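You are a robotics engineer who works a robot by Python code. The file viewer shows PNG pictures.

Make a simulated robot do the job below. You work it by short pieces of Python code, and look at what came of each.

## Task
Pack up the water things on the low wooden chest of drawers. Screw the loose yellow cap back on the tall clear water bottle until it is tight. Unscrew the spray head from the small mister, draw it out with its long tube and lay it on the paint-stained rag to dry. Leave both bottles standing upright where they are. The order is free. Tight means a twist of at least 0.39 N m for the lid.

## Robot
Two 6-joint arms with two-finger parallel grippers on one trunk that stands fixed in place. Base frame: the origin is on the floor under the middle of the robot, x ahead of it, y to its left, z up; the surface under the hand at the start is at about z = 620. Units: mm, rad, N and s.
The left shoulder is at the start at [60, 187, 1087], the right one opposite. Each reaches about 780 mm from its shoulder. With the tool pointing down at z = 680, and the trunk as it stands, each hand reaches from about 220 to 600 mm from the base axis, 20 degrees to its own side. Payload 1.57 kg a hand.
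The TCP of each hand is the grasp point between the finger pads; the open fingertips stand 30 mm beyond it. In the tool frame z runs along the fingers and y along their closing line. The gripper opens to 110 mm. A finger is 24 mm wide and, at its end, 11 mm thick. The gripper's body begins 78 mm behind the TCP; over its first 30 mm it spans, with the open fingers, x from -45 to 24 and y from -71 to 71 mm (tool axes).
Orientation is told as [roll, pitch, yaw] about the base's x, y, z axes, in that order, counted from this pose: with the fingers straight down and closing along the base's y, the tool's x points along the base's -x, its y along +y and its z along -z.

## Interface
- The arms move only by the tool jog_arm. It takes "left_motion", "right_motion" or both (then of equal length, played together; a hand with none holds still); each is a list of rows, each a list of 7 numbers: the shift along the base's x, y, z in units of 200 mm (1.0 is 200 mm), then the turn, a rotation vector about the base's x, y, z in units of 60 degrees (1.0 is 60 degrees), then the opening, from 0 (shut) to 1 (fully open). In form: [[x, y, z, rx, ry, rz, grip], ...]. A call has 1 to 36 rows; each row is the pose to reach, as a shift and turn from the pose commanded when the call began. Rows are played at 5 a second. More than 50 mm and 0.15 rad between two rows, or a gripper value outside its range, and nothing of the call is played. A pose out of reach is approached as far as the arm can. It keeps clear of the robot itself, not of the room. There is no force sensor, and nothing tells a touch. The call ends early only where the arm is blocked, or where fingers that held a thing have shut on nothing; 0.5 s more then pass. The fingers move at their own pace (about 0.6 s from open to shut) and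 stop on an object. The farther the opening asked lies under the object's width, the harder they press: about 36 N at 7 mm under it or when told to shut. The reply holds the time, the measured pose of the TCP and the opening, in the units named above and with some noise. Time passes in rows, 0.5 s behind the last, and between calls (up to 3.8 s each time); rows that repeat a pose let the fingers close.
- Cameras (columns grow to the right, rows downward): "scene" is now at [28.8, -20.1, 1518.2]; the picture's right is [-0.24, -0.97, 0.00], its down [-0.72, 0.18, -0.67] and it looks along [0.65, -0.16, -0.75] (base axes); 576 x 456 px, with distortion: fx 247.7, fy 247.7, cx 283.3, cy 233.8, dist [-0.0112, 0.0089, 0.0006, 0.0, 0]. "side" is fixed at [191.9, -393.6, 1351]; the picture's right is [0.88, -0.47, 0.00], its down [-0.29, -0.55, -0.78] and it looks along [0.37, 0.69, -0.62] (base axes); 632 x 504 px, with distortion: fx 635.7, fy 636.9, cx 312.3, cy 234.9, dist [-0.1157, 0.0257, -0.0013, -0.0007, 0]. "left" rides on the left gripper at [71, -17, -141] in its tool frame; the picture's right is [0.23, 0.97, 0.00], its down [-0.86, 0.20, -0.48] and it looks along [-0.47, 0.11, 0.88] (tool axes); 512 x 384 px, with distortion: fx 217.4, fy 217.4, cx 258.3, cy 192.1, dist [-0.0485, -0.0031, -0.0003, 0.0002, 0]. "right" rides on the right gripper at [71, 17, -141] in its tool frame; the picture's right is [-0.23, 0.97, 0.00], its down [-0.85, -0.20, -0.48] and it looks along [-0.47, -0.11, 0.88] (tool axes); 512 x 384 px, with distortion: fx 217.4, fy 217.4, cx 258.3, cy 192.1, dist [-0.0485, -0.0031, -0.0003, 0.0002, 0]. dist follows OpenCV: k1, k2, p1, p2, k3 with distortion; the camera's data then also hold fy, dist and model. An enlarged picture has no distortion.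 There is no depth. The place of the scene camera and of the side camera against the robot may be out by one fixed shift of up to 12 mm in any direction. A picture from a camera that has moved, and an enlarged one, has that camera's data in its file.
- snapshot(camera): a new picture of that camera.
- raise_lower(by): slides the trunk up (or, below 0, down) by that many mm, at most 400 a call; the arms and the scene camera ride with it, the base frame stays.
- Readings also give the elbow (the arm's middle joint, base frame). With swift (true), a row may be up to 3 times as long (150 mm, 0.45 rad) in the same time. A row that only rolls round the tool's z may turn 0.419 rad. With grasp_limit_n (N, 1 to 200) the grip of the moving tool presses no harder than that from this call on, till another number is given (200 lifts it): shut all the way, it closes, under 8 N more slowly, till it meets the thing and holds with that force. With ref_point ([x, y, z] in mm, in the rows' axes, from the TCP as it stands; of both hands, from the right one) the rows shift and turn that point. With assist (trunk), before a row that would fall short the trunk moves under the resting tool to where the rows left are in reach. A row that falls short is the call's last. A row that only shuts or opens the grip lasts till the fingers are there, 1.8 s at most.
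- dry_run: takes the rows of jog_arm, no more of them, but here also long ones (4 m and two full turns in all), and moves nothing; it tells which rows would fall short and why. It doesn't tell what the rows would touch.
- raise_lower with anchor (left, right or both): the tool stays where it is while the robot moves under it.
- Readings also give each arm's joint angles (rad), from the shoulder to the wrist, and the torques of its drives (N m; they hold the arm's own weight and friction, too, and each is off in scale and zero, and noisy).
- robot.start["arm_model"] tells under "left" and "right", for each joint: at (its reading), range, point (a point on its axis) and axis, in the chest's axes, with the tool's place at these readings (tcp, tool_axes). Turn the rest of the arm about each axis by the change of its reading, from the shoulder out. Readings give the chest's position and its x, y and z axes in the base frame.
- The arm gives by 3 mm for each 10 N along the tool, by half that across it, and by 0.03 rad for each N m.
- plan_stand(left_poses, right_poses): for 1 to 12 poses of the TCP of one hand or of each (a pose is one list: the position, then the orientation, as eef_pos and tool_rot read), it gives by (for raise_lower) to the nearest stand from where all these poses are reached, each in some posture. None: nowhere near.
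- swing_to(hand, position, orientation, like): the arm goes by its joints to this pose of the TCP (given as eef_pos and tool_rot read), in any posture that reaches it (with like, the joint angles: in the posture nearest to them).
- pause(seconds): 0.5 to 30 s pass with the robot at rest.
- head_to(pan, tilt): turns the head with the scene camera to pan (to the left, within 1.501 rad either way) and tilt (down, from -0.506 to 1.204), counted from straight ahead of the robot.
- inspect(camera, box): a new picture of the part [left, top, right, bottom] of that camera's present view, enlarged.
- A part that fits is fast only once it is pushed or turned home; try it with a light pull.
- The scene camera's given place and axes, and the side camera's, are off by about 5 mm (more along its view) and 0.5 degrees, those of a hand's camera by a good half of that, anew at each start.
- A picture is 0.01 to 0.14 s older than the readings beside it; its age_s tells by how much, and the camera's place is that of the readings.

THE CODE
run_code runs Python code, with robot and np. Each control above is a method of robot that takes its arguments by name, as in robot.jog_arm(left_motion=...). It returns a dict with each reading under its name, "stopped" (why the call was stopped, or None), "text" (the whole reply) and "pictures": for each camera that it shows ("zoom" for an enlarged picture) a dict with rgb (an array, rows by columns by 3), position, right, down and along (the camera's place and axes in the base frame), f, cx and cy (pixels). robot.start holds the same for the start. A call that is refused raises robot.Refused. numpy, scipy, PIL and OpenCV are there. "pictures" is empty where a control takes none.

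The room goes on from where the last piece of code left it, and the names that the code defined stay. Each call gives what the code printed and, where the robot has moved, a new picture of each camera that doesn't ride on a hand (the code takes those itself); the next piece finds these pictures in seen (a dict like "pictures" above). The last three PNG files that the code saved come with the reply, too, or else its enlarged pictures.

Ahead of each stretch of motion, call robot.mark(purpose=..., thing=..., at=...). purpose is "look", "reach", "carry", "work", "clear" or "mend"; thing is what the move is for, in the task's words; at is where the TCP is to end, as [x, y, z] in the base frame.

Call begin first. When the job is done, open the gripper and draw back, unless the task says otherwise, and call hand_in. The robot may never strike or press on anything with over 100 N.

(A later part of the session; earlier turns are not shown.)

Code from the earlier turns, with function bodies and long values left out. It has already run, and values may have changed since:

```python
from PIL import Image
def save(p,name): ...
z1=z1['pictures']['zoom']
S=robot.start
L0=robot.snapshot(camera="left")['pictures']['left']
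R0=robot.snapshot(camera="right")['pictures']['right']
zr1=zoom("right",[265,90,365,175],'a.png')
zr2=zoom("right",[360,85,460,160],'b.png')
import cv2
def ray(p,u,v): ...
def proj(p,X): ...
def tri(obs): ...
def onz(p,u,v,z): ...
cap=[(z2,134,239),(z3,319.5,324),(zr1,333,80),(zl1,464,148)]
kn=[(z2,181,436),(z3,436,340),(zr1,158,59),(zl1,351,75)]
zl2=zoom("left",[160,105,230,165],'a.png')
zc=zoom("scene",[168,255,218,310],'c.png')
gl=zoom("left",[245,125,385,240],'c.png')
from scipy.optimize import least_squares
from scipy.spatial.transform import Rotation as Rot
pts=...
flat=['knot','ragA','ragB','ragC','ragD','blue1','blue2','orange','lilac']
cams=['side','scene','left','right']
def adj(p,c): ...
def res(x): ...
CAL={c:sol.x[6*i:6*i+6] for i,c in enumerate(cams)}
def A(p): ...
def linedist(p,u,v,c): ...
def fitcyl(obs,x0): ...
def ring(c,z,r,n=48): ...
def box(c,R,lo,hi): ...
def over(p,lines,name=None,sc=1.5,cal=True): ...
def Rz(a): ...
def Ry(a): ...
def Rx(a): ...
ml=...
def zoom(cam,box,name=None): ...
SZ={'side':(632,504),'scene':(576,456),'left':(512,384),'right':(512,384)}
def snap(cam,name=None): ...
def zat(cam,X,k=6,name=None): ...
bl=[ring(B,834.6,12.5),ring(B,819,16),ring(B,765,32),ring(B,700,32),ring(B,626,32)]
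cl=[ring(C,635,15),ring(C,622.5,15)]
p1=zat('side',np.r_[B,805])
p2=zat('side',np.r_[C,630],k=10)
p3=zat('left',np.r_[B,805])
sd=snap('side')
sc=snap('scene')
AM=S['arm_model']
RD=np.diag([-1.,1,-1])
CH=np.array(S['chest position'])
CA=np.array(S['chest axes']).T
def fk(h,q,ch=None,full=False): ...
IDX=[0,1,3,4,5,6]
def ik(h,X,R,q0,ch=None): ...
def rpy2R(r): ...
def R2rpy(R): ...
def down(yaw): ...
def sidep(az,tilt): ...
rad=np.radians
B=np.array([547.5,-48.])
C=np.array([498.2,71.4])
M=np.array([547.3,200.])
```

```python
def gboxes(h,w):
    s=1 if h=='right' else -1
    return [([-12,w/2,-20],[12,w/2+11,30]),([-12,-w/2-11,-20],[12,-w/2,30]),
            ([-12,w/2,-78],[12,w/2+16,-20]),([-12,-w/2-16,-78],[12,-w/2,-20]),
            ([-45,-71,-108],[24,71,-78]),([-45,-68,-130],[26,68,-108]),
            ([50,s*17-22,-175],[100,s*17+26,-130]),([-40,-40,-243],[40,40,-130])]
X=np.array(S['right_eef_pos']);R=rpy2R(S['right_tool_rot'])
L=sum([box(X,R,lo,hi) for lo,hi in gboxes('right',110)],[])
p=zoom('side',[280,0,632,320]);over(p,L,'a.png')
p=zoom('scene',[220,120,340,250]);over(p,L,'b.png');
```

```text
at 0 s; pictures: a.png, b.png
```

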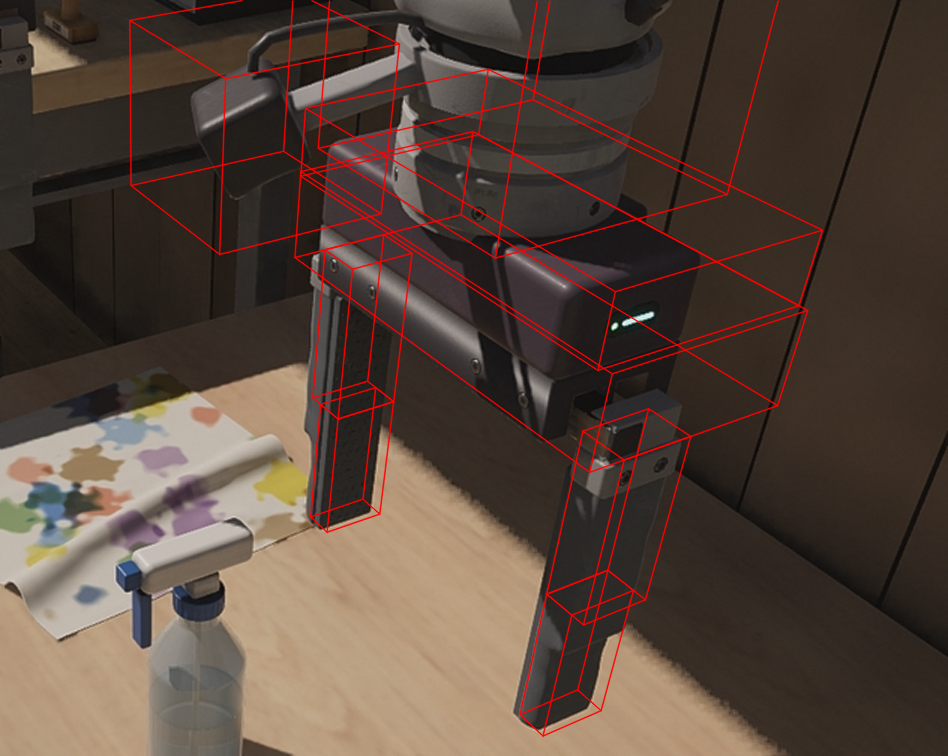

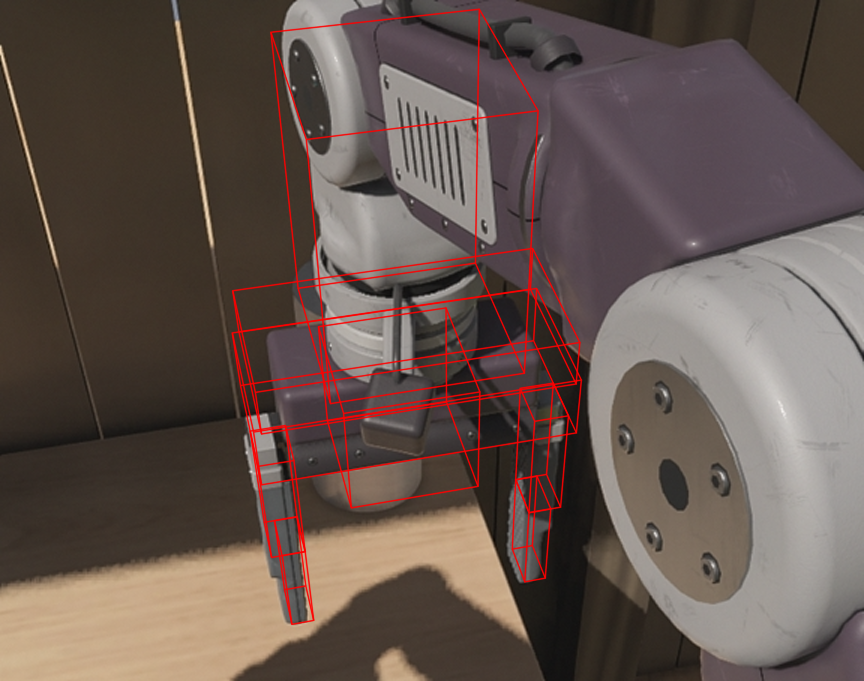

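```python
from scipy.interpolate import PchipInterpolator, CubicSpline
CMD={h:[np.array(S[h+'_eef_pos'],float),down(0),110.] for h in('left','right')}
LAST=S
def rows(h,path):
    X0,R0_,_=CMD[h];out=[]
    for X,R,w in path:
        rv=Rot.from_matrix(R@R0_.T).as_rotvec()
        if out:   # keep the rotation vector continuous past 180 degrees
            prev=np.array(out[-1][3:6])*np.pi/3;n=np.linalg.norm(rv)
            if n>1e-6:
                alt=rv*(n-2*np.pi)/n
                if np.linalg.norm(alt-prev)<np.linalg.norm(rv-prev): rv=alt
        out.append([float(v) for v in np.r_[(X-X0)/200,rv/(np.pi/3),np.clip(w/110,0,1)]])
    return out
def show(r):
    print('t',r['t'],'stopped',r['stopped'],'chest',r['chest position'])
    for h in('left','right'):
        e=np.array(r[h+'_eef_pos'])-CMD[h][0];er=Rot.from_matrix(rpy2R(r[h+'_tool_rot'])@CMD[h][1].T).as_rotvec()
        print(' ',h,r[h+'_eef_pos'],'err',e,np.round(er*1000),'w',r[h+'_width'],'\n     q',r[h+'_joint angles'],'tau',r[h+'_joint torques'])
def go(left=None,right=None,quiet=False,**kw):
    global LAST
    a={}
    if left: a['left_motion']=rows('left',left)
    if right: a['right_motion']=rows('right',right)
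    r=robot.jog_arm(**a,**kw);LAST=r
    if left: CMD['left']=list(left[-1])
    if right: CMD['right']=list(right[-1])
    if r['stopped']: print(r['text'])
    if not quiet: show(r)
    return r
def dry(left=None,right=None):
    a={}
    if left: a['left_motion']=rows('left',left)
    if right: a['right_motion']=rows('right',right)
    print(robot.dry_run(**a)['text'])
def gpts(h,X,R,w):
    P=[]
    for lo,hi in gboxes(h,w):
        g=np.meshgrid(*[np.linspace(a,b,max(2,int(abs(b-a)/12)+1)) for a,b in zip(lo,hi)])
        P.append(np.stack([a.ravel() for a in g],1))
    return X+np.concatenate(P)@R.T
def cyl(P,c,prof):
    r=np.linalg.norm(P[:,:2]-c,axis=1);zz=np.arange(prof[0][0],prof[-1][0]+1,3.);rr=np.interp(zz,*zip(*prof))
    return np.sqrt(np.maximum(r[:,None]-rr,0)**2+(P[:,2:3]-zz)**2).min()
def boxd(P,lo,hi): return np.linalg.norm(np.maximum(np.maximum(np.array(lo)-P,P-hi),0),axis=1).min()
from scipy.spatial import cKDTree
def check(left=None,right=None,ch=None,cur=None):
    cur=cur or CMD;n=len(left or right);ch=np.array(LAST['chest position']) if ch is None else ch
    q={h:np.array(LAST[h+'_joint angles']) for h in CMD};prev=dict(cur)
    for i in range(n):
        s=f'{i:2d}';PP={}
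        for h,p in(('left',left),('right',right)):
            X,R,w=p[i] if p else cur[h];P=PP[h]=gpts(h,X,R,w)
            if p:
                q[h],e,mg=ik(h,X,R,q[h],ch)
                st=np.linalg.norm(X-prev[h][0]);sr=Rot.from_matrix(R@prev[h][1].T).magnitude();prev[h]=p[i]
                s+=f" |{h[0]} {np.round(X)} d{st:.0f} r{sr:.2f} q{q[h][4:]} e{e:.0f} m{mg} B{cyl(P,B,[(622,32.5),(755,32.5),(812,17),(836,17)]):.0f} M{min(cyl(P,M,[(622,33),(717,33),(755,17),(790,17)]),boxd(P,[491,188,744],[580,212,816])):.0f} T{P[:,2].min()-622.5:.0f}"
        print(s,'HH%.0f'%cKDTree(PP['left']).query(PP['right'])[0].min())
def ease(n,a=0.25,b=0.25):
    t=(np.arange(n)+.5)/n;v=np.minimum(1,np.minimum(t/a if a else 1,(1-t)/b if b else 1));return np.cumsum(v)/v.sum()
def bez(P,s):
    from math import comb
    P=np.array(P,float);n=len(P)-1
    return sum(comb(n,k)*s**k*(1-s)**(n-k)*P[k] for k in range(n+1))
def path1(X0):
    n=27;e=ease(n);er=ease(n,.12,.15)
    return [(bez([X0,[485,40,935],np.r_[C,860],np.r_[C,800],np.r_[C,700]],s),down(rad(190)*u),110-55*s) for s,u in zip(e,er)]
cur={h:[CMD[h][0]+[0,0,-110],CMD[h][1],110] for h in CMD}
check(right=path1(cur['right'][0]),ch=CH+[0,0,-110],cur=cur)
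```

```text
0 |r [ 463. -105.  943.] d2 r0.02 q[-0.    1.32  0.18] e0 m0.69 B96 M248 T290 HH283
 1 |r [464. -99. 942.] d6 r0.07 q[-0.    1.32  0.13] e0 m0.68 B98 M242 T290 HH274
 2 |r [465. -89. 941.] d10 r0.11 q[-0.    1.33  0.04] e0 m0.68 B101 M233 T289 HH260
 3 |r [467. -75. 940.] d14 r0.14 q[-0.    1.34 -0.07] e0 m0.67 B104 M222 T287 HH243
 4 |r [470. -59. 937.] d17 r0.14 q[-0.    1.35 -0.18] e0 m0.66 B88 M210 T284 HH225
 5 |r [473. -41. 932.] d19 r0.14 q[-0.    1.36 -0.28] e0 m0.65 B73 M197 T280 HH207
 6 |r [477. -22. 926.] d20 r0.14 q[-0.    1.36 -0.39] e0 m0.64 B61 M183 T274 HH190
 7 |r [480.  -5. 918.] d19 r0.14 q[-0.    1.37 -0.5 ] e0 m0.64 B53 M171 T266 HH176
 8 |r [483.  10. 909.] d18 r0.14 q[-0.    1.37 -0.61] e0 m0.64 B45 M161 T257 HH166
 9 |r [486.  22. 899.] d16 r0.14 q[-0.    1.37 -0.73] e0 m0.64 B41 M154 T247 HH160
10 |r [488.  33. 889.] d15 r0.14 q[-0.    1.36 -0.86] e0 m0.65 B46 M146 T236 HH157
11 |r [490.  42. 877.] d15 r0.14 q[-0.    1.35 -0.98] e0 m0.66 B57 M140 T225 HH157
12 |r [492.  49. 865.] d14 r0.14 q[-0.    1.33 -1.11] e0 m0.67 B71 M126 T213 HH155
13 |r [493.  55. 853.] d14 r0.14 q[-0.    1.31 -1.25] e0 m0.69 B83 M111 T200 HH145
14 |r [495.  60. 839.] d14 r0.14 q[-0.    1.29 -1.38] e0 m0.72 B89 M98 T187 HH135
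15 |r [496.  64. 826.] d14 r0.14 q[-0.    1.26 -1.52] e0 m0.74 B91 M88 T173 HH127
16 |r [497.  66. 811.] d15 r0.14 q[-0.    1.23 -1.66] e0 m0.77 B83 M81 T159 HH119
17 |r [497.  68. 797.] d15 r0.14 q[-0.   1.2 -1.8] e0 m0.81 B76 M70 T144 HH111
18 |r [498.  70. 781.] d15 r0.14 q[-0.    1.17 -1.94] e0 m0.84 B69 M55 T129 HH106
19 |r [498.  71. 765.] d16 r0.14 q[-0.    1.13 -2.08] e0 m0.88 B63 M43 T113 HH104
20 |r [498.  71. 749.] d16 r0.14 q[-0.    1.1  -2.22] e0 m0.78 B53 M37 T96 HH105
21 |r [498.  71. 735.] d14 r0.14 q[-0.    1.07 -2.36] e0 m0.64 B44 M41 T82 HH111
22 |r [498.  71. 723.] d12 r0.14 q[-0.    1.05 -2.5 ] e0 m0.5 B35 M44 T70 HH119
23 |r [498.  71. 713.] d10 r0.12 q[-0.    1.03 -2.62] e0 m0.38 B31 M45 T60 HH127
24 |r [498.  71. 706.] d7 r0.09 q[-0.    1.02 -2.71] e0 m0.29 B29 M43 T53 HH131
25 |r [498.  71. 701.] d4 r0.05 q[-0.    1.01 -2.76] e0 m0.24 B28 M43 T49 HH133
26 |r [498.  71. 700.] d1 r0.02 q[-0.    1.01 -2.78] e0 m0.22 B28 M43 T48 HH133
at 0 s; pictures: none, as the robot has not moved
```

```python
robot.mark(purpose="reach",thing="yellow cap",at=[498.2,71.4,655])
r=robot.raise_lower(by=-110);LAST=r
print(r['text'])
dz=r['chest position'][2]-S['chest position'][2]
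for h in CMD: CMD[h][0]=CMD[h][0]+[0,0,-110]
show(r)
P=path1(CMD['right'][0]);dry(right=P)
r=go(right=P)
print(r['pictures'].keys())
p=snap('right');pz=zat('right',np.r_[C,630],k=3)
over(p,[ring(C,635,15.5),ring(C,622.5,15.5)],'a.png');over(pz,[ring(C,635,15.5),ring(C,622.5,15.5)],'b.png');
```

```text
t: 1.9
left_eef_pos: [462.1, 321.2, 924.3]
left_tool_rot: [0.001, 0.0, 0.0]
left_width: 110.2
left_joint angles: [0.319, 0.525, 0.0, 1.33, -0.002, 1.285, -0.319]
left_joint torques: [-0.93, -10.49, 0.44, -4.57, 0.0, 0.06, 0.02]
left_elbow: [223.3, 242.7, 1206.5]
right_eef_pos: [460.9, -107.5, 943.9]
right_tool_rot: [-0.002, 0.002, 0.0]
right_width: 109.8
right_joint angles: [-0.199, 0.457, 0.0, 1.368, 0.0, 1.316, 0.199]
right_joint torques: [-0.18, -7.87, -0.01, -3.18, 0.01, -0.1, 0.07]
right_elbow: [214.5, -158.2, 1217.1]
trunk travel left (down, up): [-505.0, 485.0]
chest position: [1.3, 0.5, 976.2]
chest axes: [[1.0, 0.0, -0.0013], [0.0, 1.0, -0.0005], [0.0013, 0.0005, 1.0]]
head pan, tilt: [-0.237, 0.841]
t 1.9 stopped None chest [1.3, 0.5, 976.2]
  left [462.1, 321.2, 924.3] err [-0.9  0.4 -0.1] [1. 0. 0.] w 110.2 
     q [0.319, 0.525, 0.0, 1.33, -0.002, 1.285, -0.319] tau [-0.93, -10.49, 0.44, -4.57, 0.0, 0.06, 0.02]
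  right [460.9, -107.5, 943.9] err [-1.3  0.1  1.1] [-2.  2.  0.] w 109.8 
     q [-0.199, 0.457, 0.0, 1.368, 0.0, 1.316, 0.199] tau [-0.18, -7.87, -0.01, -3.18, 0.01, -0.1, 0.07]
every row is in reach
t 8.7 stopped None chest [1.3, 1.5, 977.8]
  left [463.0, 320.5, 924.3] err [ 0.  -0.3 -0.1] [ 1.  2. -0.] w 110.2 
     q [0.319, 0.525, 0.0, 1.332, 0.0, 1.285, -0.319] tau [-0.71, -10.99, 0.49, -4.73, -0.02, 0.17, 0.0]
  right [495.0, 73.2, 701.2] err [-3.2  1.8  1.2] [0. 3. 0.] w 56.7 
     q [-0.536, 1.187, 0.0, 0.956, 0.003, 1.002, -2.782] tau [-0.12, -11.61, -0.1, -3.25, -0.01, 0.04, 0.08]
dict_keys([])
at 9 s; pictures: scene, side, a.png, b.png
```

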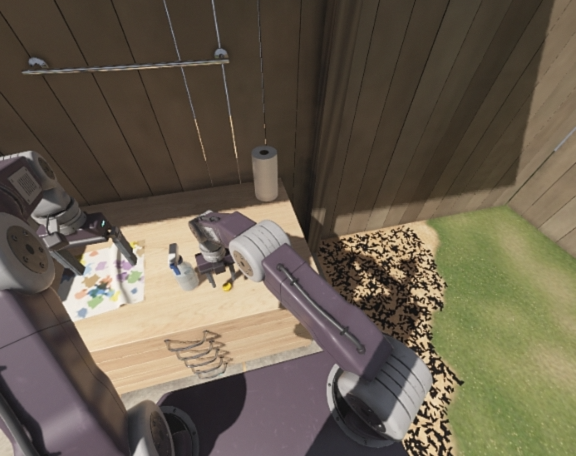

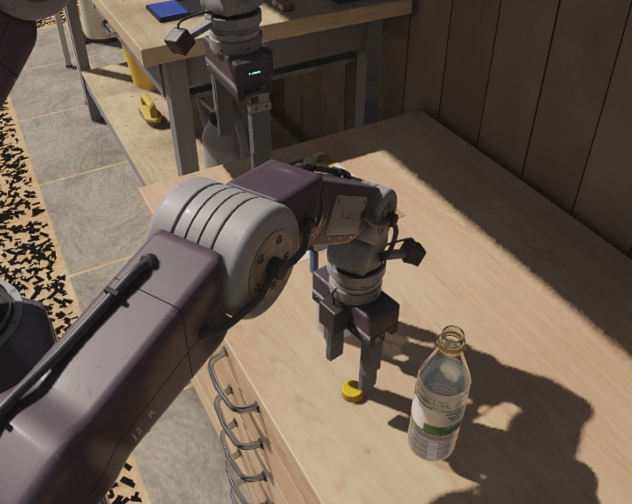

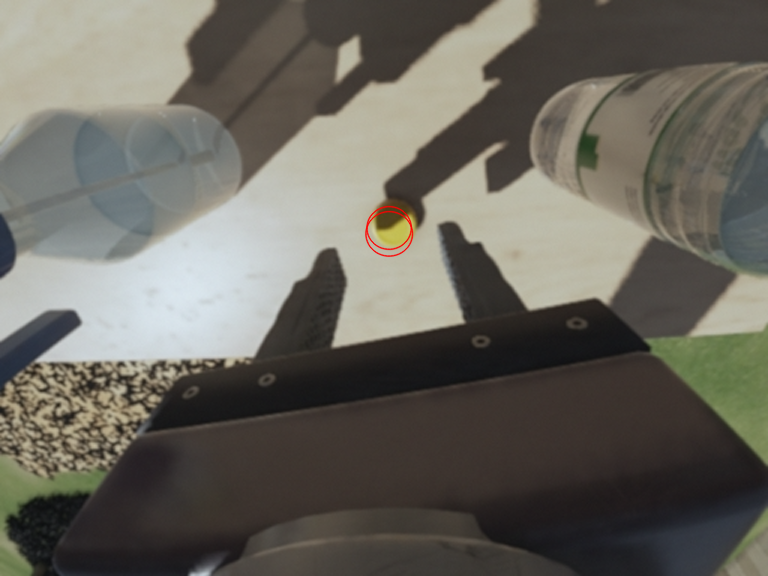

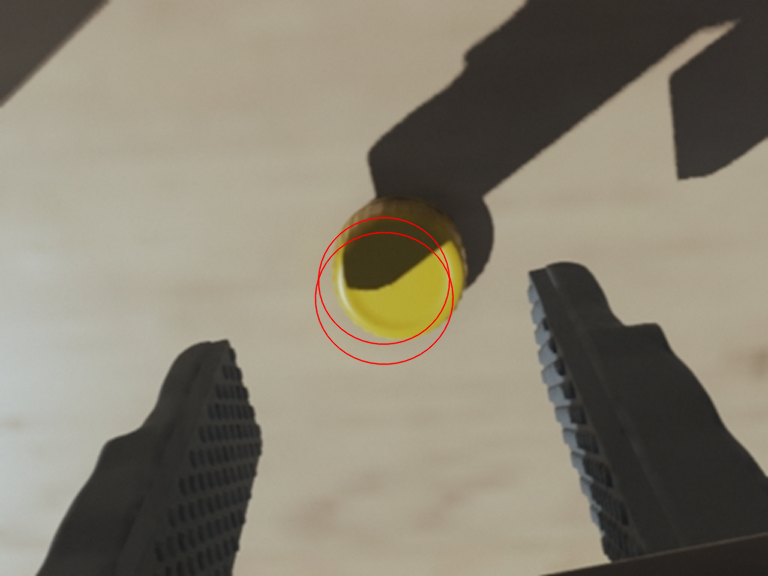

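```python
R1=dict(LAST)
X=np.array(LAST['right_eef_pos']);R=rpy2R(LAST['right_tool_rot']);w=LAST['right_width']
print((np.array(p['position'])-X)@R)
k1=zat('right',[467.3,-17.9,622.5],k=6);k2=zat('right',[504.5,201,744],k=5)
im=Image.new('RGB',(1024,384));im.paste(Image.fromarray(k1['rgb']),(0,0));im.paste(Image.fromarray(k2['rgb']),(512,0));im.save('a.png')
k3=pz
L=sum([box(X,R,lo,hi) for lo,hi in gboxes('right',w)[:2]],[])
over(pz,L,'b.png',sc=2)
k4=zat('side',X+[0,0,-40],k=6);over(k4,L,'c.png');
```

```text
[  72.77   17.85 -140.44]
at 9 s; pictures: a.png, b.png, c.png
```

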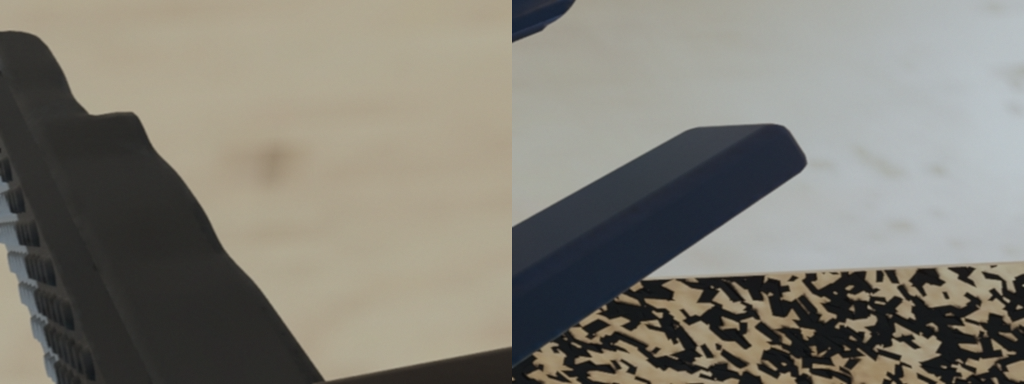

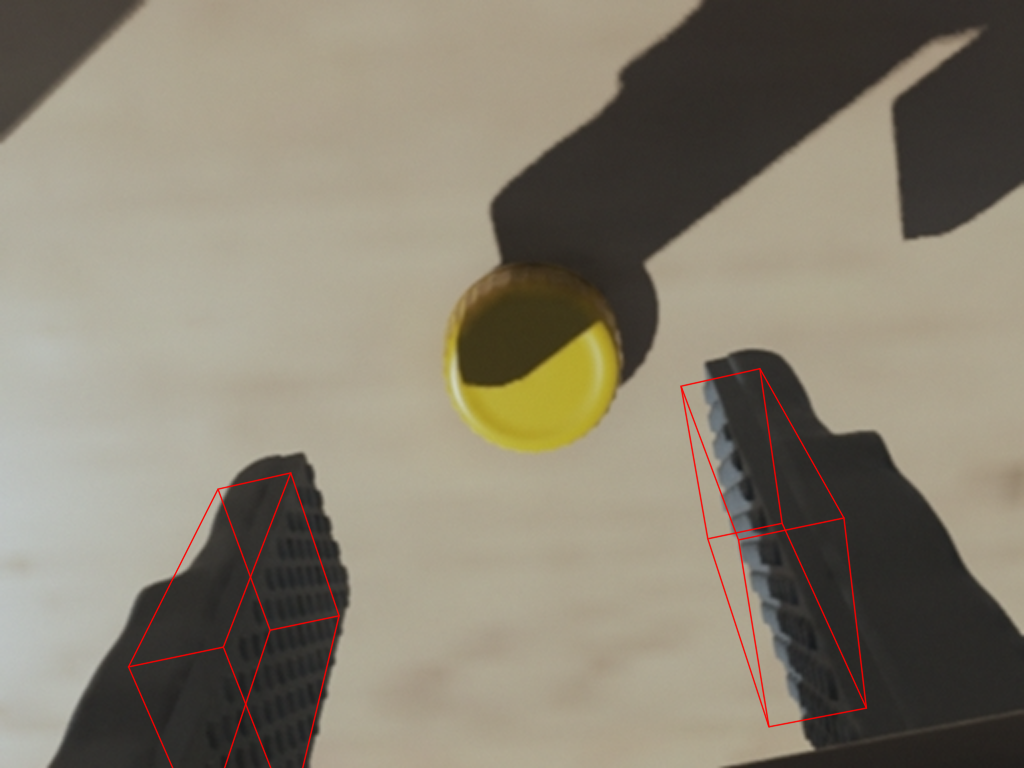

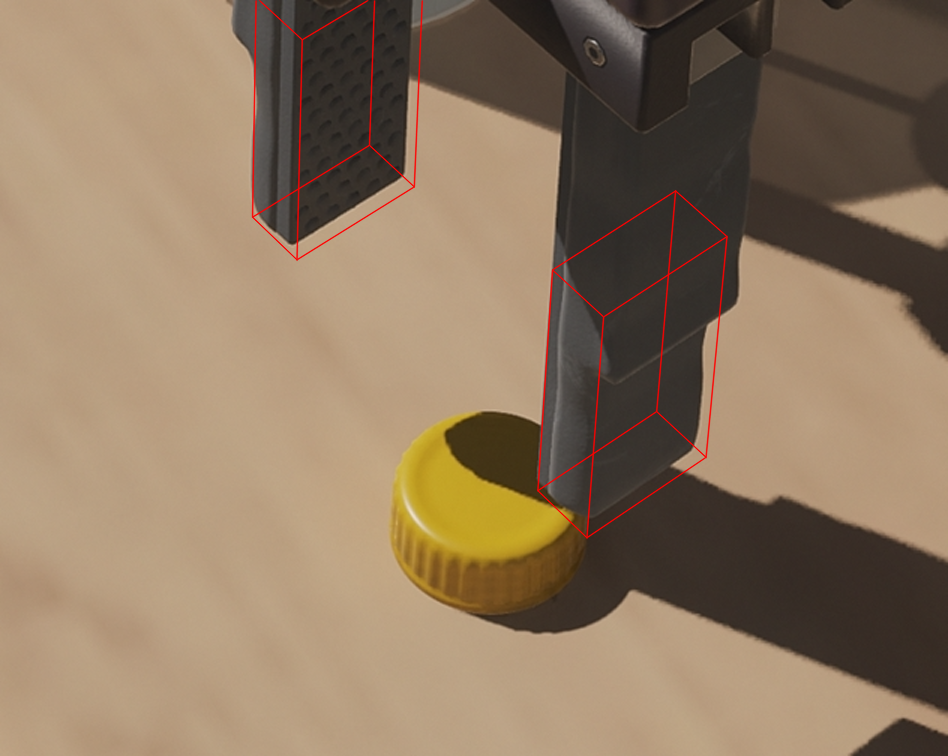

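```python
MOUNT={}
for h,pp in(('left',L0),('right',R0)):
    s=1 if h=='right' else -1
    Rm=Rot.from_matrix(rpy2R(S[h+'_tool_rot']).T@np.stack([pp['right'],pp['down'],pp['along']],1)).as_matrix()
    MOUNT[h]=(np.array([71,17.*s,-141]),Rm)
def camtcp(p):
    t,Rm=MOUNT[p['cam']];R=Rot.from_matrix(np.stack([p['right'],p['down'],p['along']],1)@Rm.T).as_matrix()
    return np.array(p['position'])-R@t,R
print(camtcp(L0)[0],camtcp(R0)[0],camtcp(pz)[0],fk('right',LAST['right_joint angles'],np.array(LAST['chest position']))[0])
pts['cap']=cap+[(pz,533/2-.25,368/2-.25),(k4,489/1.5,486/1.5)]
pts['knot']=kn+[(k1,270,162)]
pts['trigtip']=pts['trigtip'][:4]
TL0,TR0,TR1=camtcp(L0),camtcp(R0),camtcp(pz)
# (picture,u,v,station,sx,y)
tips=[(pz,151.3,226.3,'R1',1,-28.3),(pz,174.3,297.5,'R1',-1,-28.3),(pz,351.8,180.8,'R1',1,28.3),
(k4,292/1.5,245/1.5,'R1',-1,-28.3),(k4,404/1.5,176/1.5,'R1',1,-28.3),(k4,538/1.5,485/1.5,'R1',-1,28.3),
(zr1,291,240,'R0',1,55),(zr1,298,347,'R0',-1,55),(z1,491,77,'R0',1,55),(z1,566,52,'R0',-1,55),
(gl,287,155,'L0',1,55),(gl,254,231,'L0',-1,55),(zl2,240,230,'L0',1,-55)]
ST={'L0':TL0,'R0':TR0,'R1':TR1}
def BA():
    global CAL,PT,ZT
    names=list(pts)
    def res(x):
        Cc={c:x[6*i:6*i+6] for i,c in enumerate(cams)};zt=x[24];hw,dy=x[25:27];P=x[27:].reshape(-1,3);r=[]
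        for c in cams:
            s=(8,0.009) if c in('side','scene') else (2.5,0.005)
            r+=list(Cc[c][:3]/s[0])+list(Cc[c][3:]/s[1])
        def e(p,u,v,X,s):
            q=adj(p,Cc[p['cam']]);dist=np.linalg.norm(X-q['position'])
            return list((proj(q,X)[0]-[u,v])/p['f']*dist/s)
        for n,X in zip(names,P):
            for p,u,v in pts[n]: r+=e(p,u,v,X,0.8)
            if n in flat: r.append((X[2]-zt-(0 if n=='knot' else 1.5))/1.)
        r+=[(zt-620)/3,(hw-11.7)/.5,dy/.7]
        for p,u,v,st,sx,y in tips:
            r+=e(p,u,v,ST[st][0]+ST[st][1]@[sx*hw,y+np.sign(y)*dy,30],0.7)
        return np.array(r)
    x0=np.r_[np.zeros(24),620,12,0,np.concatenate([tri(pts[n])[0] for n in names])]
    sol=least_squares(res,x0,x_scale=np.r_[np.tile([1,1,1,.001,.001,.001],4),np.ones(len(x0)-24)])
    CAL={c:sol.x[6*i:6*i+6] for i,c in enumerate(cams)};ZT=sol.x[24]
    print(sol.cost,sol.x[24:27],sol.fun[-2*len(tips):])
    for c in cams: print(c,CAL[c][:3],np.degrees(CAL[c][3:]))
    PT=dict(zip(names,sol.x[27:].reshape(-1,3)))
    for n in names: print(n,PT[n])
BA()
```

```text
[ 462.9   322.94 1034.82] [ 462.22 -106.9  1051.56] [497.02  72.54 700.56] [494.41  72.48 703.08]
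28.16566132846539 [619.82  11.52   0.74] [-0.1  -0.42 -0.1  -1.35 -0.23 -0.17 -0.17  0.32 -0.17  0.19 -0.18 -0.84 -0.07 -0.48  0.88  1.55  0.1   0.06 -0.3  -0.06 -0.26 -0.15  0.22 -0.06  0.46  0.38]
side [-2.24  7.2  -7.15] [0.36 0.04 0.2 ]
scene [ 1.42  5.06 -4.35] [-0.14  0.02  0.14]
left [1.04 0.99 3.49] [-0.23 -0.12 -0.11]
right [-1.69  1.13 -1.34] [-0.08 -0.08  0.11]
cap [500.82  70.11 632.03]
mouth [549.21 -50.81 833.24]
knot [469.9  -19.88 620.09]
ragA [519.95 354.23 621.4 ]
ragB [488.05 639.7  621.25]
ragC [810.29 382.34 621.58]
ragD [785.01 672.6  621.27]
blue1 [565.52 391.75 620.99]
blue2 [520.76 547.29 621.21]
orange [779.97 573.16 621.16]
lilac [708.06 530.01 621.41]
nozzle [495.46 199.96 801.04]
trigtip [507.26 200.48 742.  ]
at 9 s; pictures: none, as the robot has not moved
```

```python
C=PT['cap'][:2].copy();B=PT['mouth'][:2]+[.4,.4];M=np.array([550.2,199.3])
X0,Rc,w0=CMD['right'];d=np.r_[C,652.0]-TR1[0]
P=[(X0+np.r_[d[:2]*min(1,s*1.5),d[2]*s],Rc,55-9*s) for s in ease(6,.3,.5)]
r=go(right=P)
pz2=zat('right',np.r_[C,630],k=4);Xc,Rc_=camtcp(pz2);print(Xc)
L=sum([box(Xc,Rc_,lo,hi) for lo,hi in gboxes('right',r['right_width'])[:2]],[])
over(pz2,L+[ring(Xc,632.5,15.5)],'a.png',sc=2)
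k5=zat('side',np.r_[C,640],k=6);over(k5,L+[ring(Xc,632.5,15.5)],'b.png');
```

```text
t 10.3 stopped None chest [1.4, 1.5, 977.8]
  left [463.1, 320.4, 924.3] err [ 0.1 -0.4 -0.1] [ 1.  2. -0.] w 110.2 
     q [0.319, 0.525, 0.0, 1.332, -0.002, 1.285, -0.319] tau [-0.93, -10.75, 0.49, -4.92, -0.01, 0.18, -0.01]
  right [501.0, 69.6, 651.1] err [-1.    0.63 -0.34] [2. 0. 1.] w 46.8 
     q [-0.527, 1.318, 0.0, 0.88, 0.002, 0.942, -2.791] tau [-0.3, -11.83, -0.05, -2.82, 0.0, -0.11, 0.12]
[501.8   70.6  650.67]
at 10 s; pictures: scene, side, a.png, b.png
```

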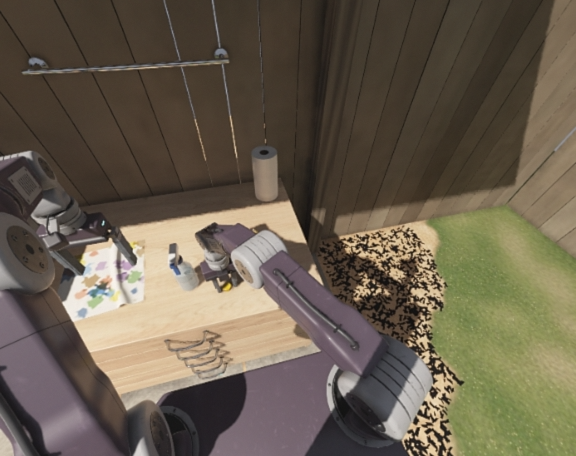

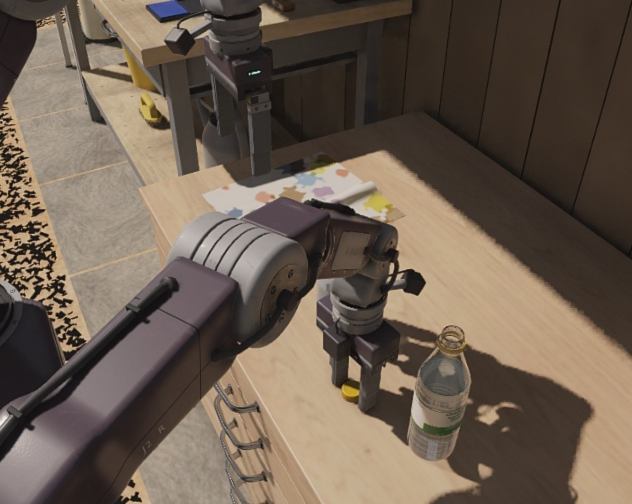

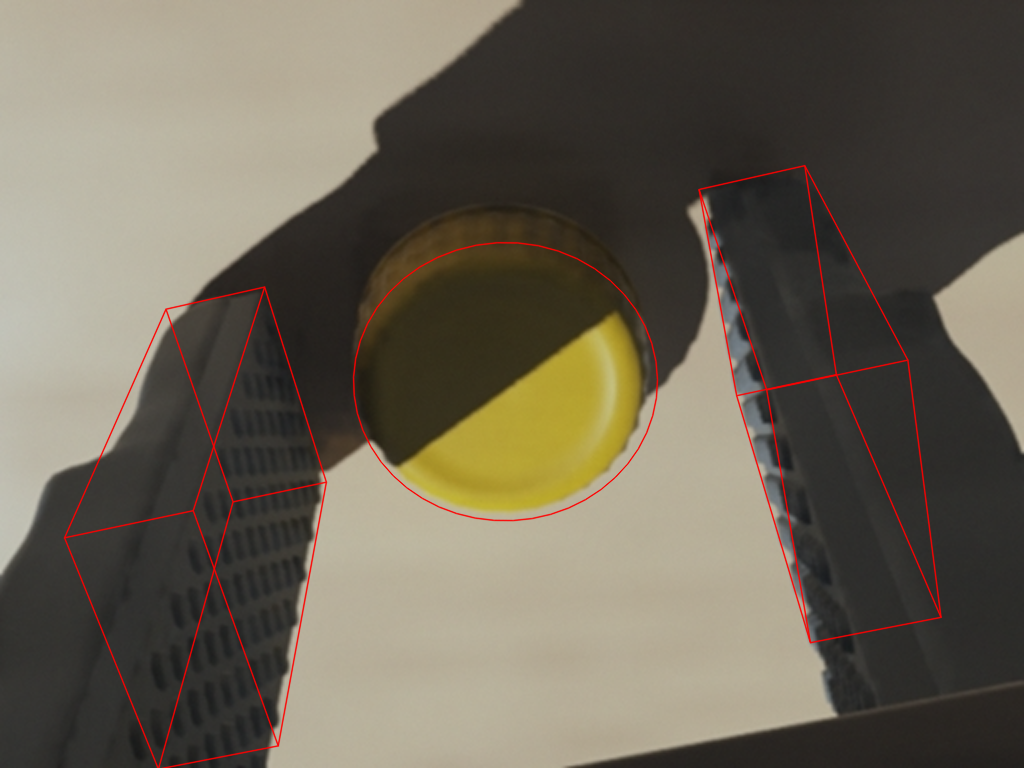

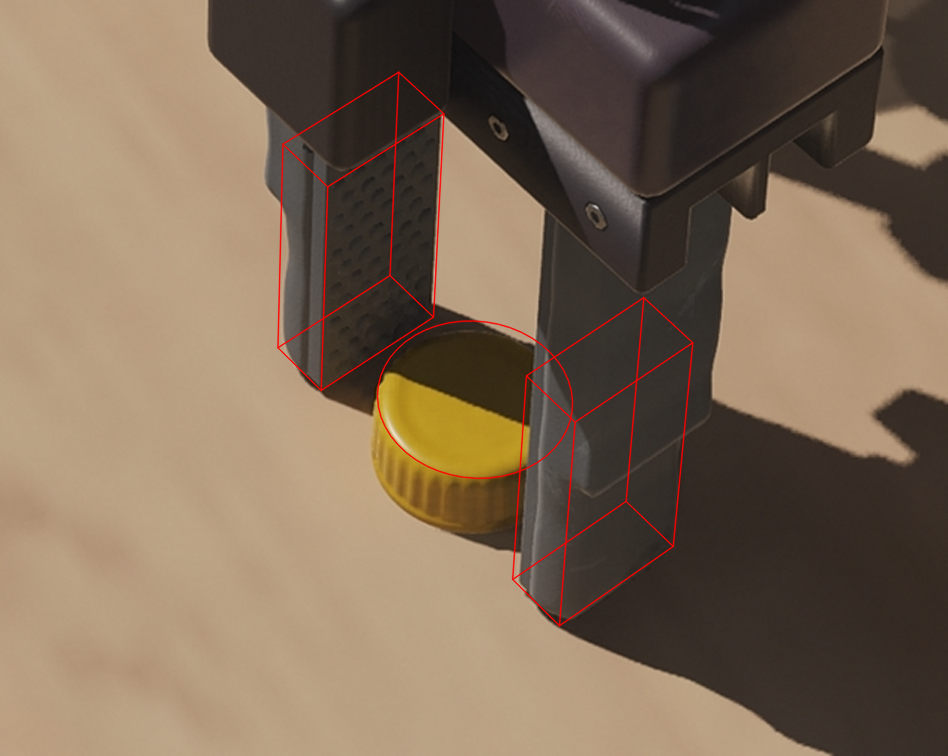

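```python
X0,Rc,w0=CMD['right']
r=go(right=[(X0+[0,0,.8],Rc,30),(X0+[0,0,.8],Rc,0)])
SH={'left':np.array([59.7,188.]),'right':np.array([59.7,-186.7])}
def polar(h,az,rr,z,tilt,roll=0):
    return np.r_[SH[h]+rr*np.array([np.cos(az),np.sin(az)]),z], sidep(az,tilt)@Rz(roll)
def topolar(h,X):
    v=X[:2]-SH[h];return np.arctan2(v[1],v[0]),np.linalg.norm(v)
azB,rB=topolar('left',B);a0,r0=topolar('left',CMD['left'][0])
n=26
LP=[[a0,r0,924,rad(90),a0],[a0-.1,400,915,rad(70),.15],[-.2,385,915,rad(52),0],[azB,400,850,rad(45),0],[azB,450,775,rad(41),0],[azB,rB-8,720,rad(33),0]]
PL=[polar('left',*bez(LP,s))+(110,) for s in ease(n,.3,.3)]
X0=CMD['right'][0];m_=17
PR=[(bez([X0,X0+[0,0,120],X0+[0,0,270],np.r_[B,925],np.r_[B,880]],s),down(rad(190-6*s)),0) for s in ease(m_,.3,.35)]
PR+=[PR[-1]]*(n-m_)
check(left=PL,right=PR);dry(left=PL,right=PR)
pz3=zat('right',np.r_[C,630],k=4);Xc,Rc_=camtcp(pz3);print(Xc)
L=sum([box(Xc,Rc_,lo,hi) for lo,hi in gboxes('right',r['right_width'])[:2]],[])
over(pz3,L+[ring(Xc,Xc[2]-20,15.3),ring(Xc,Xc[2]-32,15.3)],'a.png',sc=2);
```

```text
t 11.4 stopped None chest [1.4, 1.5, 977.8]
  left [463.1, 320.5, 924.3] err [ 0.1 -0.3 -0.1] [ 1.  2. -0.] w 110.2 
     q [0.319, 0.525, 0.0, 1.332, -0.002, 1.285, -0.319] tau [-0.94, -11.0, 0.5, -4.76, 0.01, 0.14, -0.01]
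  right [499.9, 68.9, 652.1] err [-2.1  -0.07 -0.14] [-2.  3.  0.] w 30.4 
     q [-0.529, 1.314, 0.0, 0.881, 0.002, 0.948, -2.789] tau [-0.14, -11.42, -0.1, -3.23, -0.01, 0.0, 0.07]
 0 |l [463. 320. 924.] d1 r0.01 q[-0.    1.27 -0.31] e0 m0.74 B302 M90 T271 |r [502.  69. 656.] d4 r0.00 q[-0.    0.96 -2.79] e0 m0.21 B22 M38 T4 HH147
 1 |l [462. 317. 923.] d3 r0.02 q[-0.    1.23 -0.31] e0 m0.77 B300 M88 T270 |r [502.  69. 669.] d12 r0.00 q[-0.    0.98 -2.79] e0 m0.21 B22 M43 T16 HH143
 2 |l [462. 312. 923.] d5 r0.03 q[-0.    1.18 -0.29] e0 m0.78 B295 M85 T269 |r [502.  69. 690.] d21 r0.00 q[-0.    1.   -2.78] e0 m0.22 B25 M45 T37 HH133
 3 |l [461. 304. 922.] d8 r0.04 q[-0.    1.1  -0.27] e0 m0.74 B287 M81 T266 |r [502.  68. 720.] d30 r0.01 q[-0.    1.05 -2.78] e0 m0.22 B31 M46 T67 HH113
 4 |l [461. 292. 920.] d12 r0.05 q[-0.    1.   -0.25] e0 m0.69 B275 M77 T264 |r [504.  65. 757.] d37 r0.01 q[-0.    1.12 -2.78] e0 m0.22 B33 M53 T104 HH96
 5 |l [461. 275. 918.] d17 r0.06 q[-0.    0.89 -0.22] e0 m0.63 B258 M73 T261 |r [506.  59. 796.] d40 r0.01 q[-0.    1.21 -2.78] e0 m0.22 B47 M80 T143 HH81
 6 |l [462. 253. 916.] d22 r0.07 q[-0.    0.76 -0.18] e0 m0.57 B237 M71 T258 |r [510.  49. 830.] d36 r0.01 q[-0.    1.3  -2.79] e0 m0.21 B71 M113 T178 HH66
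 7 |l [462. 226. 912.] d27 r0.08 q[-0.    0.62 -0.15] e0 m0.52 B211 M70 T253 |r [515.  36. 859.] d32 r0.01 q[-0.    1.39 -2.81] e0 m0.19 B63 M140 T206 HH51
 8 |l [461. 197. 906.] d30 r0.09 q[-0.    0.47 -0.12] e0 m0.48 B183 M77 T248 |r [522.  20. 881.] d28 r0.01 q[-0.    1.47 -2.84] e0 m0.17 B48 M160 T228 HH37
 9 |l [460. 168. 899.] d30 r0.08 q[-0.    0.33 -0.09] e0 m0.4 B156 M58 T241 |r [529.   2. 895.] d24 r0.01 q[-0.    1.53 -2.87] e0 m0.14 B40 M181 T242 HH35
10 |l [459. 140. 890.] d29 r0.08 q[-0.    0.19 -0.06] e0 m0.32 B131 M47 T233 |r [536. -16. 902.] d21 r0.01 q[-0.    1.56 -2.9 ] e0 m0.11 B37 M200 T249 HH46
11 |l [457. 114. 879.] d29 r0.08 q[-0.01  0.04 -0.03] e0 m0.26 B110 M37 T223 |r [542. -32. 901.] d17 r0.01 q[-0.    1.57 -2.92] e0 m0.08 B36 M215 T249 HH61
12 |l [456.  89. 867.] d27 r0.07 q[ 0.01 -0.1  -0.04] e0 m0.21 B93 M44 T212 |r [546. -42. 897.] d12 r0.01 q[-0.    1.56 -2.93] e0 m0.07 B32 M223 T244 HH72
13 |l [456.  67. 853.] d26 r0.06 q[ 0.   -0.24 -0.02] e0 m0.18 B81 M62 T199 |r [548. -48. 891.] d8 r0.01 q[-0.    1.53 -2.94] e0 m0.06 B26 M223 T238 HH77
14 |l [457.  46. 838.] d25 r0.06 q[ 0.   -0.37 -0.01] e0 m0.16 B74 M80 T185 |r [549. -50. 885.] d6 r0.00 q[-0.    1.51 -2.94] e0 m0.06 B20 M221 T233 HH80
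15 |l [461.  28. 822.] d24 r0.05 q[ 0.   -0.49 -0.01] e0 m0.17 B64 M90 T170 |r [550. -50. 881.] d4 r0.00 q[-0.    1.49 -2.94] e0 m0.06 B16 M219 T229 HH81
16 |l [467.  12. 806.] d24 r0.04 q[ 0.   -0.59 -0.  ] e0 m0.19 B53 M101 T154 |r [550. -50. 880.] d1 r0.00 q[-0.    1.49 -2.94] e0 m0.06 B15 M218 T228 HH86
17 |l [476.  -2. 788.] d24 r0.04 q[ 0.   -0.68 -0.  ] e0 m0.24 B43 M109 T137 |r [550. -50. 880.] d0 r0.00 q[-0.    1.49 -2.94] e0 m0.06 B15 M218 T228 HH92
18 |l [487. -14. 772.] d23 r0.03 q[ 0.   -0.75 -0.  ] e0 m0.21 B32 M113 T121 |r [550. -50. 880.] d0 r0.00 q[-0.    1.49 -2.94] e0 m0.06 B15 M218 T228 HH89
19 |l [499. -23. 757.] d21 r0.03 q[ 0.   -0.79 -0.  ] e0 m0.17 B26 M116 T107 |r [550. -50. 880.] d0 r0.00 q[-0.    1.49 -2.94] e0 m0.06 B15 M218 T228 HH76
20 |l [511. -31. 746.] d18 r0.02 q[ 0.   -0.81 -0.  ] e0 m0.15 B23 M118 T96 |r [550. -50. 880.] d0 r0.00 q[-0.    1.49 -2.94] e0 m0.06 B15 M218 T228 HH68
21 |l [522. -37. 736.] d15 r0.02 q[ 0.   -0.83 -0.  ] e0 m0.13 B22 M120 T86 |r [550. -50. 880.] d0 r0.00 q[-0.    1.49 -2.94] e0 m0.06 B15 M218 T228 HH62
22 |l [530. -41. 729.] d12 r0.02 q[ 0.   -0.84 -0.  ] e0 m0.12 B22 M121 T80 |r [550. -50. 880.] d0 r0.00 q[-0.    1.49 -2.94] e0 m0.06 B15 M218 T228 HH60
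23 |l [537. -44. 724.] d9 r0.01 q[ 0.   -0.84 -0.  ] e0 m0.12 B23 M122 T75 |r [550. -50. 880.] d0 r0.00 q[-0.    1.49 -2.94] e0 m0.06 B15 M218 T228 HH60
24 |l [541. -46. 721.] d5 r0.01 q[ 0.   -0.84 -0.  ] e0 m0.12 B23 M123 T72 |r [550. -50. 880.] d0 r0.00 q[-0.    1.49 -2.94] e0 m0.06 B15 M218 T228 HH60
25 |l [542. -47. 720.] d2 r0.00 q[ 0.   -0.84 -0.  ] e0 m0.12 B23 M123 T71 |r [550. -50. 880.] d0 r0.00 q[-0.    1.49 -2.94] e0 m0.06 B15 M218 T228 HH60
every row is in reach
[500.72  69.39 651.85]
at 11 s; pictures: scene, side, a.png
```

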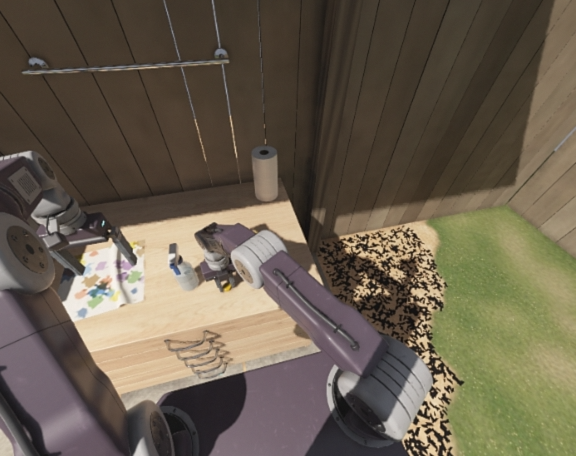

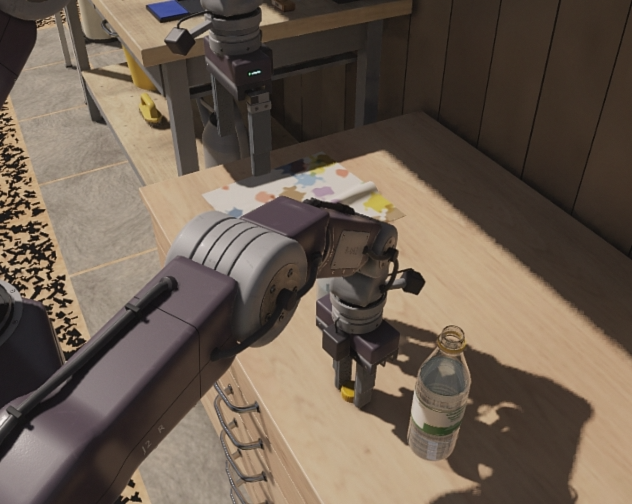

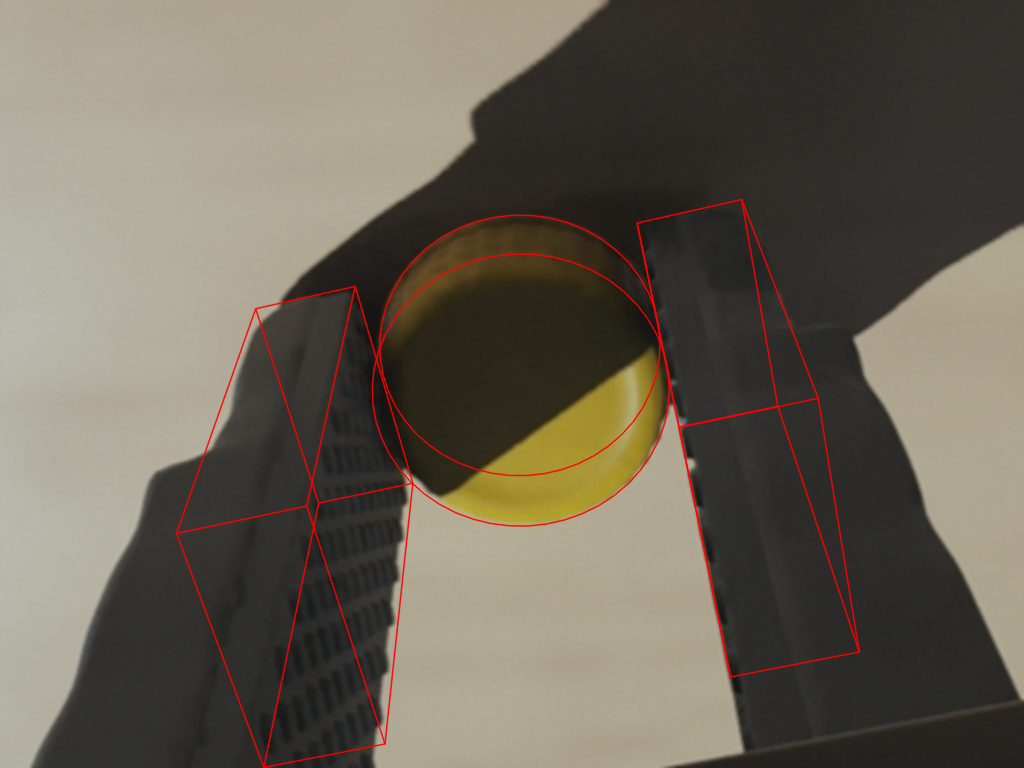

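```python
LP=[[a0,r0,924,rad(90),a0],[a0-.1,395,918,rad(72),.12],[-.15,385,918,rad(54),0],[azB,400,850,rad(47),0],[azB,455,775,rad(42),0]]
PL=[polar('left',*bez(LP,s))+(110,) for s in ease(22,.55,.25)]
PR=[(bez([X0,X0+[0,0,120],X0+[0,0,270],np.r_[B,925],np.r_[B+[1,0],878]],s),down(rad(190-6*s)),0) for s in ease(16,.25,.35)]
PR+=[PR[-1]]*(len(PL)-len(PR))
check(left=PL,right=PR);dry(left=PL,right=PR)
robot.mark(purpose="carry",thing="yellow cap",at=[float(B[0]),float(B[1]),878.])
r=go(left=PL,right=PR)
bl=[ring(B,832,12.5),ring(B,815,16.5),ring(B,740,32),ring(B,690,32),ring(B,624,32)]
pl=snap('left');over(pl,bl,'a.png',sc=2)
```

```text
0 |l [463. 320. 924.] d1 r0.00 q[-0.    1.27 -0.32] e0 m0.73 B302 M90 T271 |r [502.  69. 658.] d5 r0.00 q[-0.    0.96 -2.79] e0 m0.21 B22 M39 T5 HH147
 1 |l [462. 318. 924.] d2 r0.01 q[-0.    1.25 -0.31] e0 m0.76 B301 M89 T271 |r [502.  69. 674.] d16 r0.00 q[-0.    0.98 -2.79] e0 m0.21 B22 M45 T21 HH143
 2 |l [462. 315. 923.] d4 r0.02 q[-0.    1.21 -0.3 ] e0 m0.8 B297 M87 T270 |r [502.  69. 702.] d28 r0.01 q[-0.    1.02 -2.78] e0 m0.22 B27 M46 T49 HH130
 3 |l [461. 310. 923.] d5 r0.03 q[-0.    1.16 -0.28] e0 m0.77 B293 M84 T269 |r [503.  67. 740.] d38 r0.01 q[-0.    1.09 -2.78] e0 m0.22 B35 M48 T87 HH114
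 4 |l [460. 302. 922.] d8 r0.04 q[-0.    1.09 -0.26] e0 m0.73 B286 M81 T267 |r [505.  62. 781.] d42 r0.01 q[-0.    1.18 -2.78] e0 m0.22 B38 M68 T129 HH107
 5 |l [459. 292. 921.] d10 r0.04 q[-0.    1.02 -0.23] e0 m0.69 B276 M78 T265 |r [508.  53. 819.] d38 r0.01 q[-0.    1.27 -2.79] e0 m0.21 B65 M101 T166 HH101
 6 |l [459. 279. 920.] d13 r0.05 q[-0.    0.93 -0.21] e0 m0.64 B263 M76 T263 |r [513.  41. 850.] d34 r0.01 q[-0.    1.36 -2.8 ] e0 m0.2 B68 M134 T198 HH100
 7 |l [459. 262. 918.] d17 r0.06 q[-0.    0.83 -0.18] e0 m0.59 B247 M75 T261 |r [520.  25. 875.] d30 r0.01 q[-0.    1.45 -2.83] e0 m0.17 B52 M153 T222 HH97
 8 |l [459. 242. 916.] d20 r0.07 q[-0.    0.72 -0.15] e0 m0.54 B228 M73 T258 |r [527.   7. 891.] d26 r0.01 q[-0.    1.51 -2.86] e0 m0.14 B41 M175 T239 HH93
 9 |l [458. 218. 912.] d24 r0.07 q[-0.    0.6  -0.12] e0 m0.5 B205 M74 T255 |r [534. -12. 900.] d22 r0.01 q[-0.    1.56 -2.89] e0 m0.11 B37 M195 T248 HH90
10 |l [458. 191. 907.] d28 r0.08 q[-0.    0.46 -0.09] e0 m0.47 B179 M75 T250 |r [541. -29. 901.] d19 r0.01 q[-0.    1.57 -2.92] e0 m0.09 B36 M212 T248 HH84
11 |l [456. 160. 899.] d32 r0.09 q[-0.    0.32 -0.06] e0 m0.39 B151 M58 T242 |r [546. -41. 896.] d13 r0.01 q[-0.    1.56 -2.93] e0 m0.07 B31 M222 T244 HH77
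12 |l [454. 128. 889.] d34 r0.09 q[-0.    0.16 -0.04] e0 m0.3 B124 M46 T233 |r [549. -47. 890.] d10 r0.01 q[-0.    1.53 -2.94] e0 m0.06 B25 M222 T237 HH73
13 |l [451.  98. 876.] d33 r0.09 q[-0.3   0.    0.27] e0 m0.23 B103 M44 T221 |r [550. -50. 884.] d7 r0.00 q[-0.    1.51 -2.94] e0 m0.06 B19 M220 T231 HH77
14 |l [449.  69. 861.] d32 r0.08 q[ 0.   -0.16 -0.02] e0 m0.18 B89 M62 T207 |r [551. -50. 879.] d4 r0.00 q[-0.    1.49 -2.94] e0 m0.06 B14 M218 T227 HH80
15 |l [448.  43. 843.] d31 r0.07 q[ 0.   -0.31 -0.01] e0 m0.16 B82 M86 T190 |r [551. -50. 878.] d1 r0.00 q[-0.    1.49 -2.94] e0 m0.06 B13 M217 T226 HH81
16 |l [450.  21. 824.] d29 r0.06 q[ 0.   -0.45 -0.  ] e0 m0.15 B75 M100 T172 |r [551. -50. 878.] d0 r0.00 q[-0.    1.49 -2.94] e0 m0.06 B13 M217 T226 HH83
17 |l [453.   6. 807.] d23 r0.04 q[ 0.   -0.55 -0.  ] e0 m0.17 B68 M110 T155 |r [551. -50. 878.] d0 r0.00 q[-0.    1.49 -2.94] e0 m0.06 B13 M217 T226 HH88
18 |l [459.  -3. 793.] d17 r0.02 q[ 0.   -0.62 -0.  ] e0 m0.2 B61 M116 T142 |r [551. -50. 878.] d0 r0.00 q[-0.    1.49 -2.94] e0 m0.06 B13 M217 T226 HH94
19 |l [464.  -8. 783.] d12 r0.01 q[ 0.   -0.66 -0.  ] e0 m0.22 B55 M117 T132 |r [551. -50. 878.] d0 r0.00 q[-0.    1.49 -2.94] e0 m0.06 B13 M217 T226 HH98
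20 |l [467. -10. 777.] d8 r0.01 q[ 0.   -0.68 -0.  ] e0 m0.24 B51 M118 T126 |r [551. -50. 878.] d0 r0.00 q[-0.    1.49 -2.94] e0 m0.06 B13 M217 T226 HH100
21 |l [469. -11. 775.] d3 r0.00 q[ 0.   -0.69 -0.  ] e0 m0.25 B50 M118 T124 |r [551. -50. 878.] d0 r0.00 q[-0.    1.49 -2.94] e0 m0.06 B13 M217 T226 HH100
every row is in reach
t 16.9 stopped None chest [0.5, -0.7, 976.0]
  left [467.0, -9.8, 775.4] err [-1.83  1.3   0.4 ] [1. 2. 3.] w 110.2 
     q [-0.456, 0.653, 0.0, 2.339, 0.01, -0.686, -0.005] tau [-1.24, -9.94, 0.48, -2.39, 0.06, -0.92, 0.01]
  right [548.8, -50.3, 878.6] err [-1.81  0.11  0.6 ] [-2. -4.  3.] w 30.4 
     q [-0.276, 0.953, 0.0, 0.717, -0.002, 1.466, -2.939] tau [-0.16, -11.04, -0.05, -3.44, 0.0, -0.04, 0.09]
at 17 s; pictures: scene, side, a.png
```

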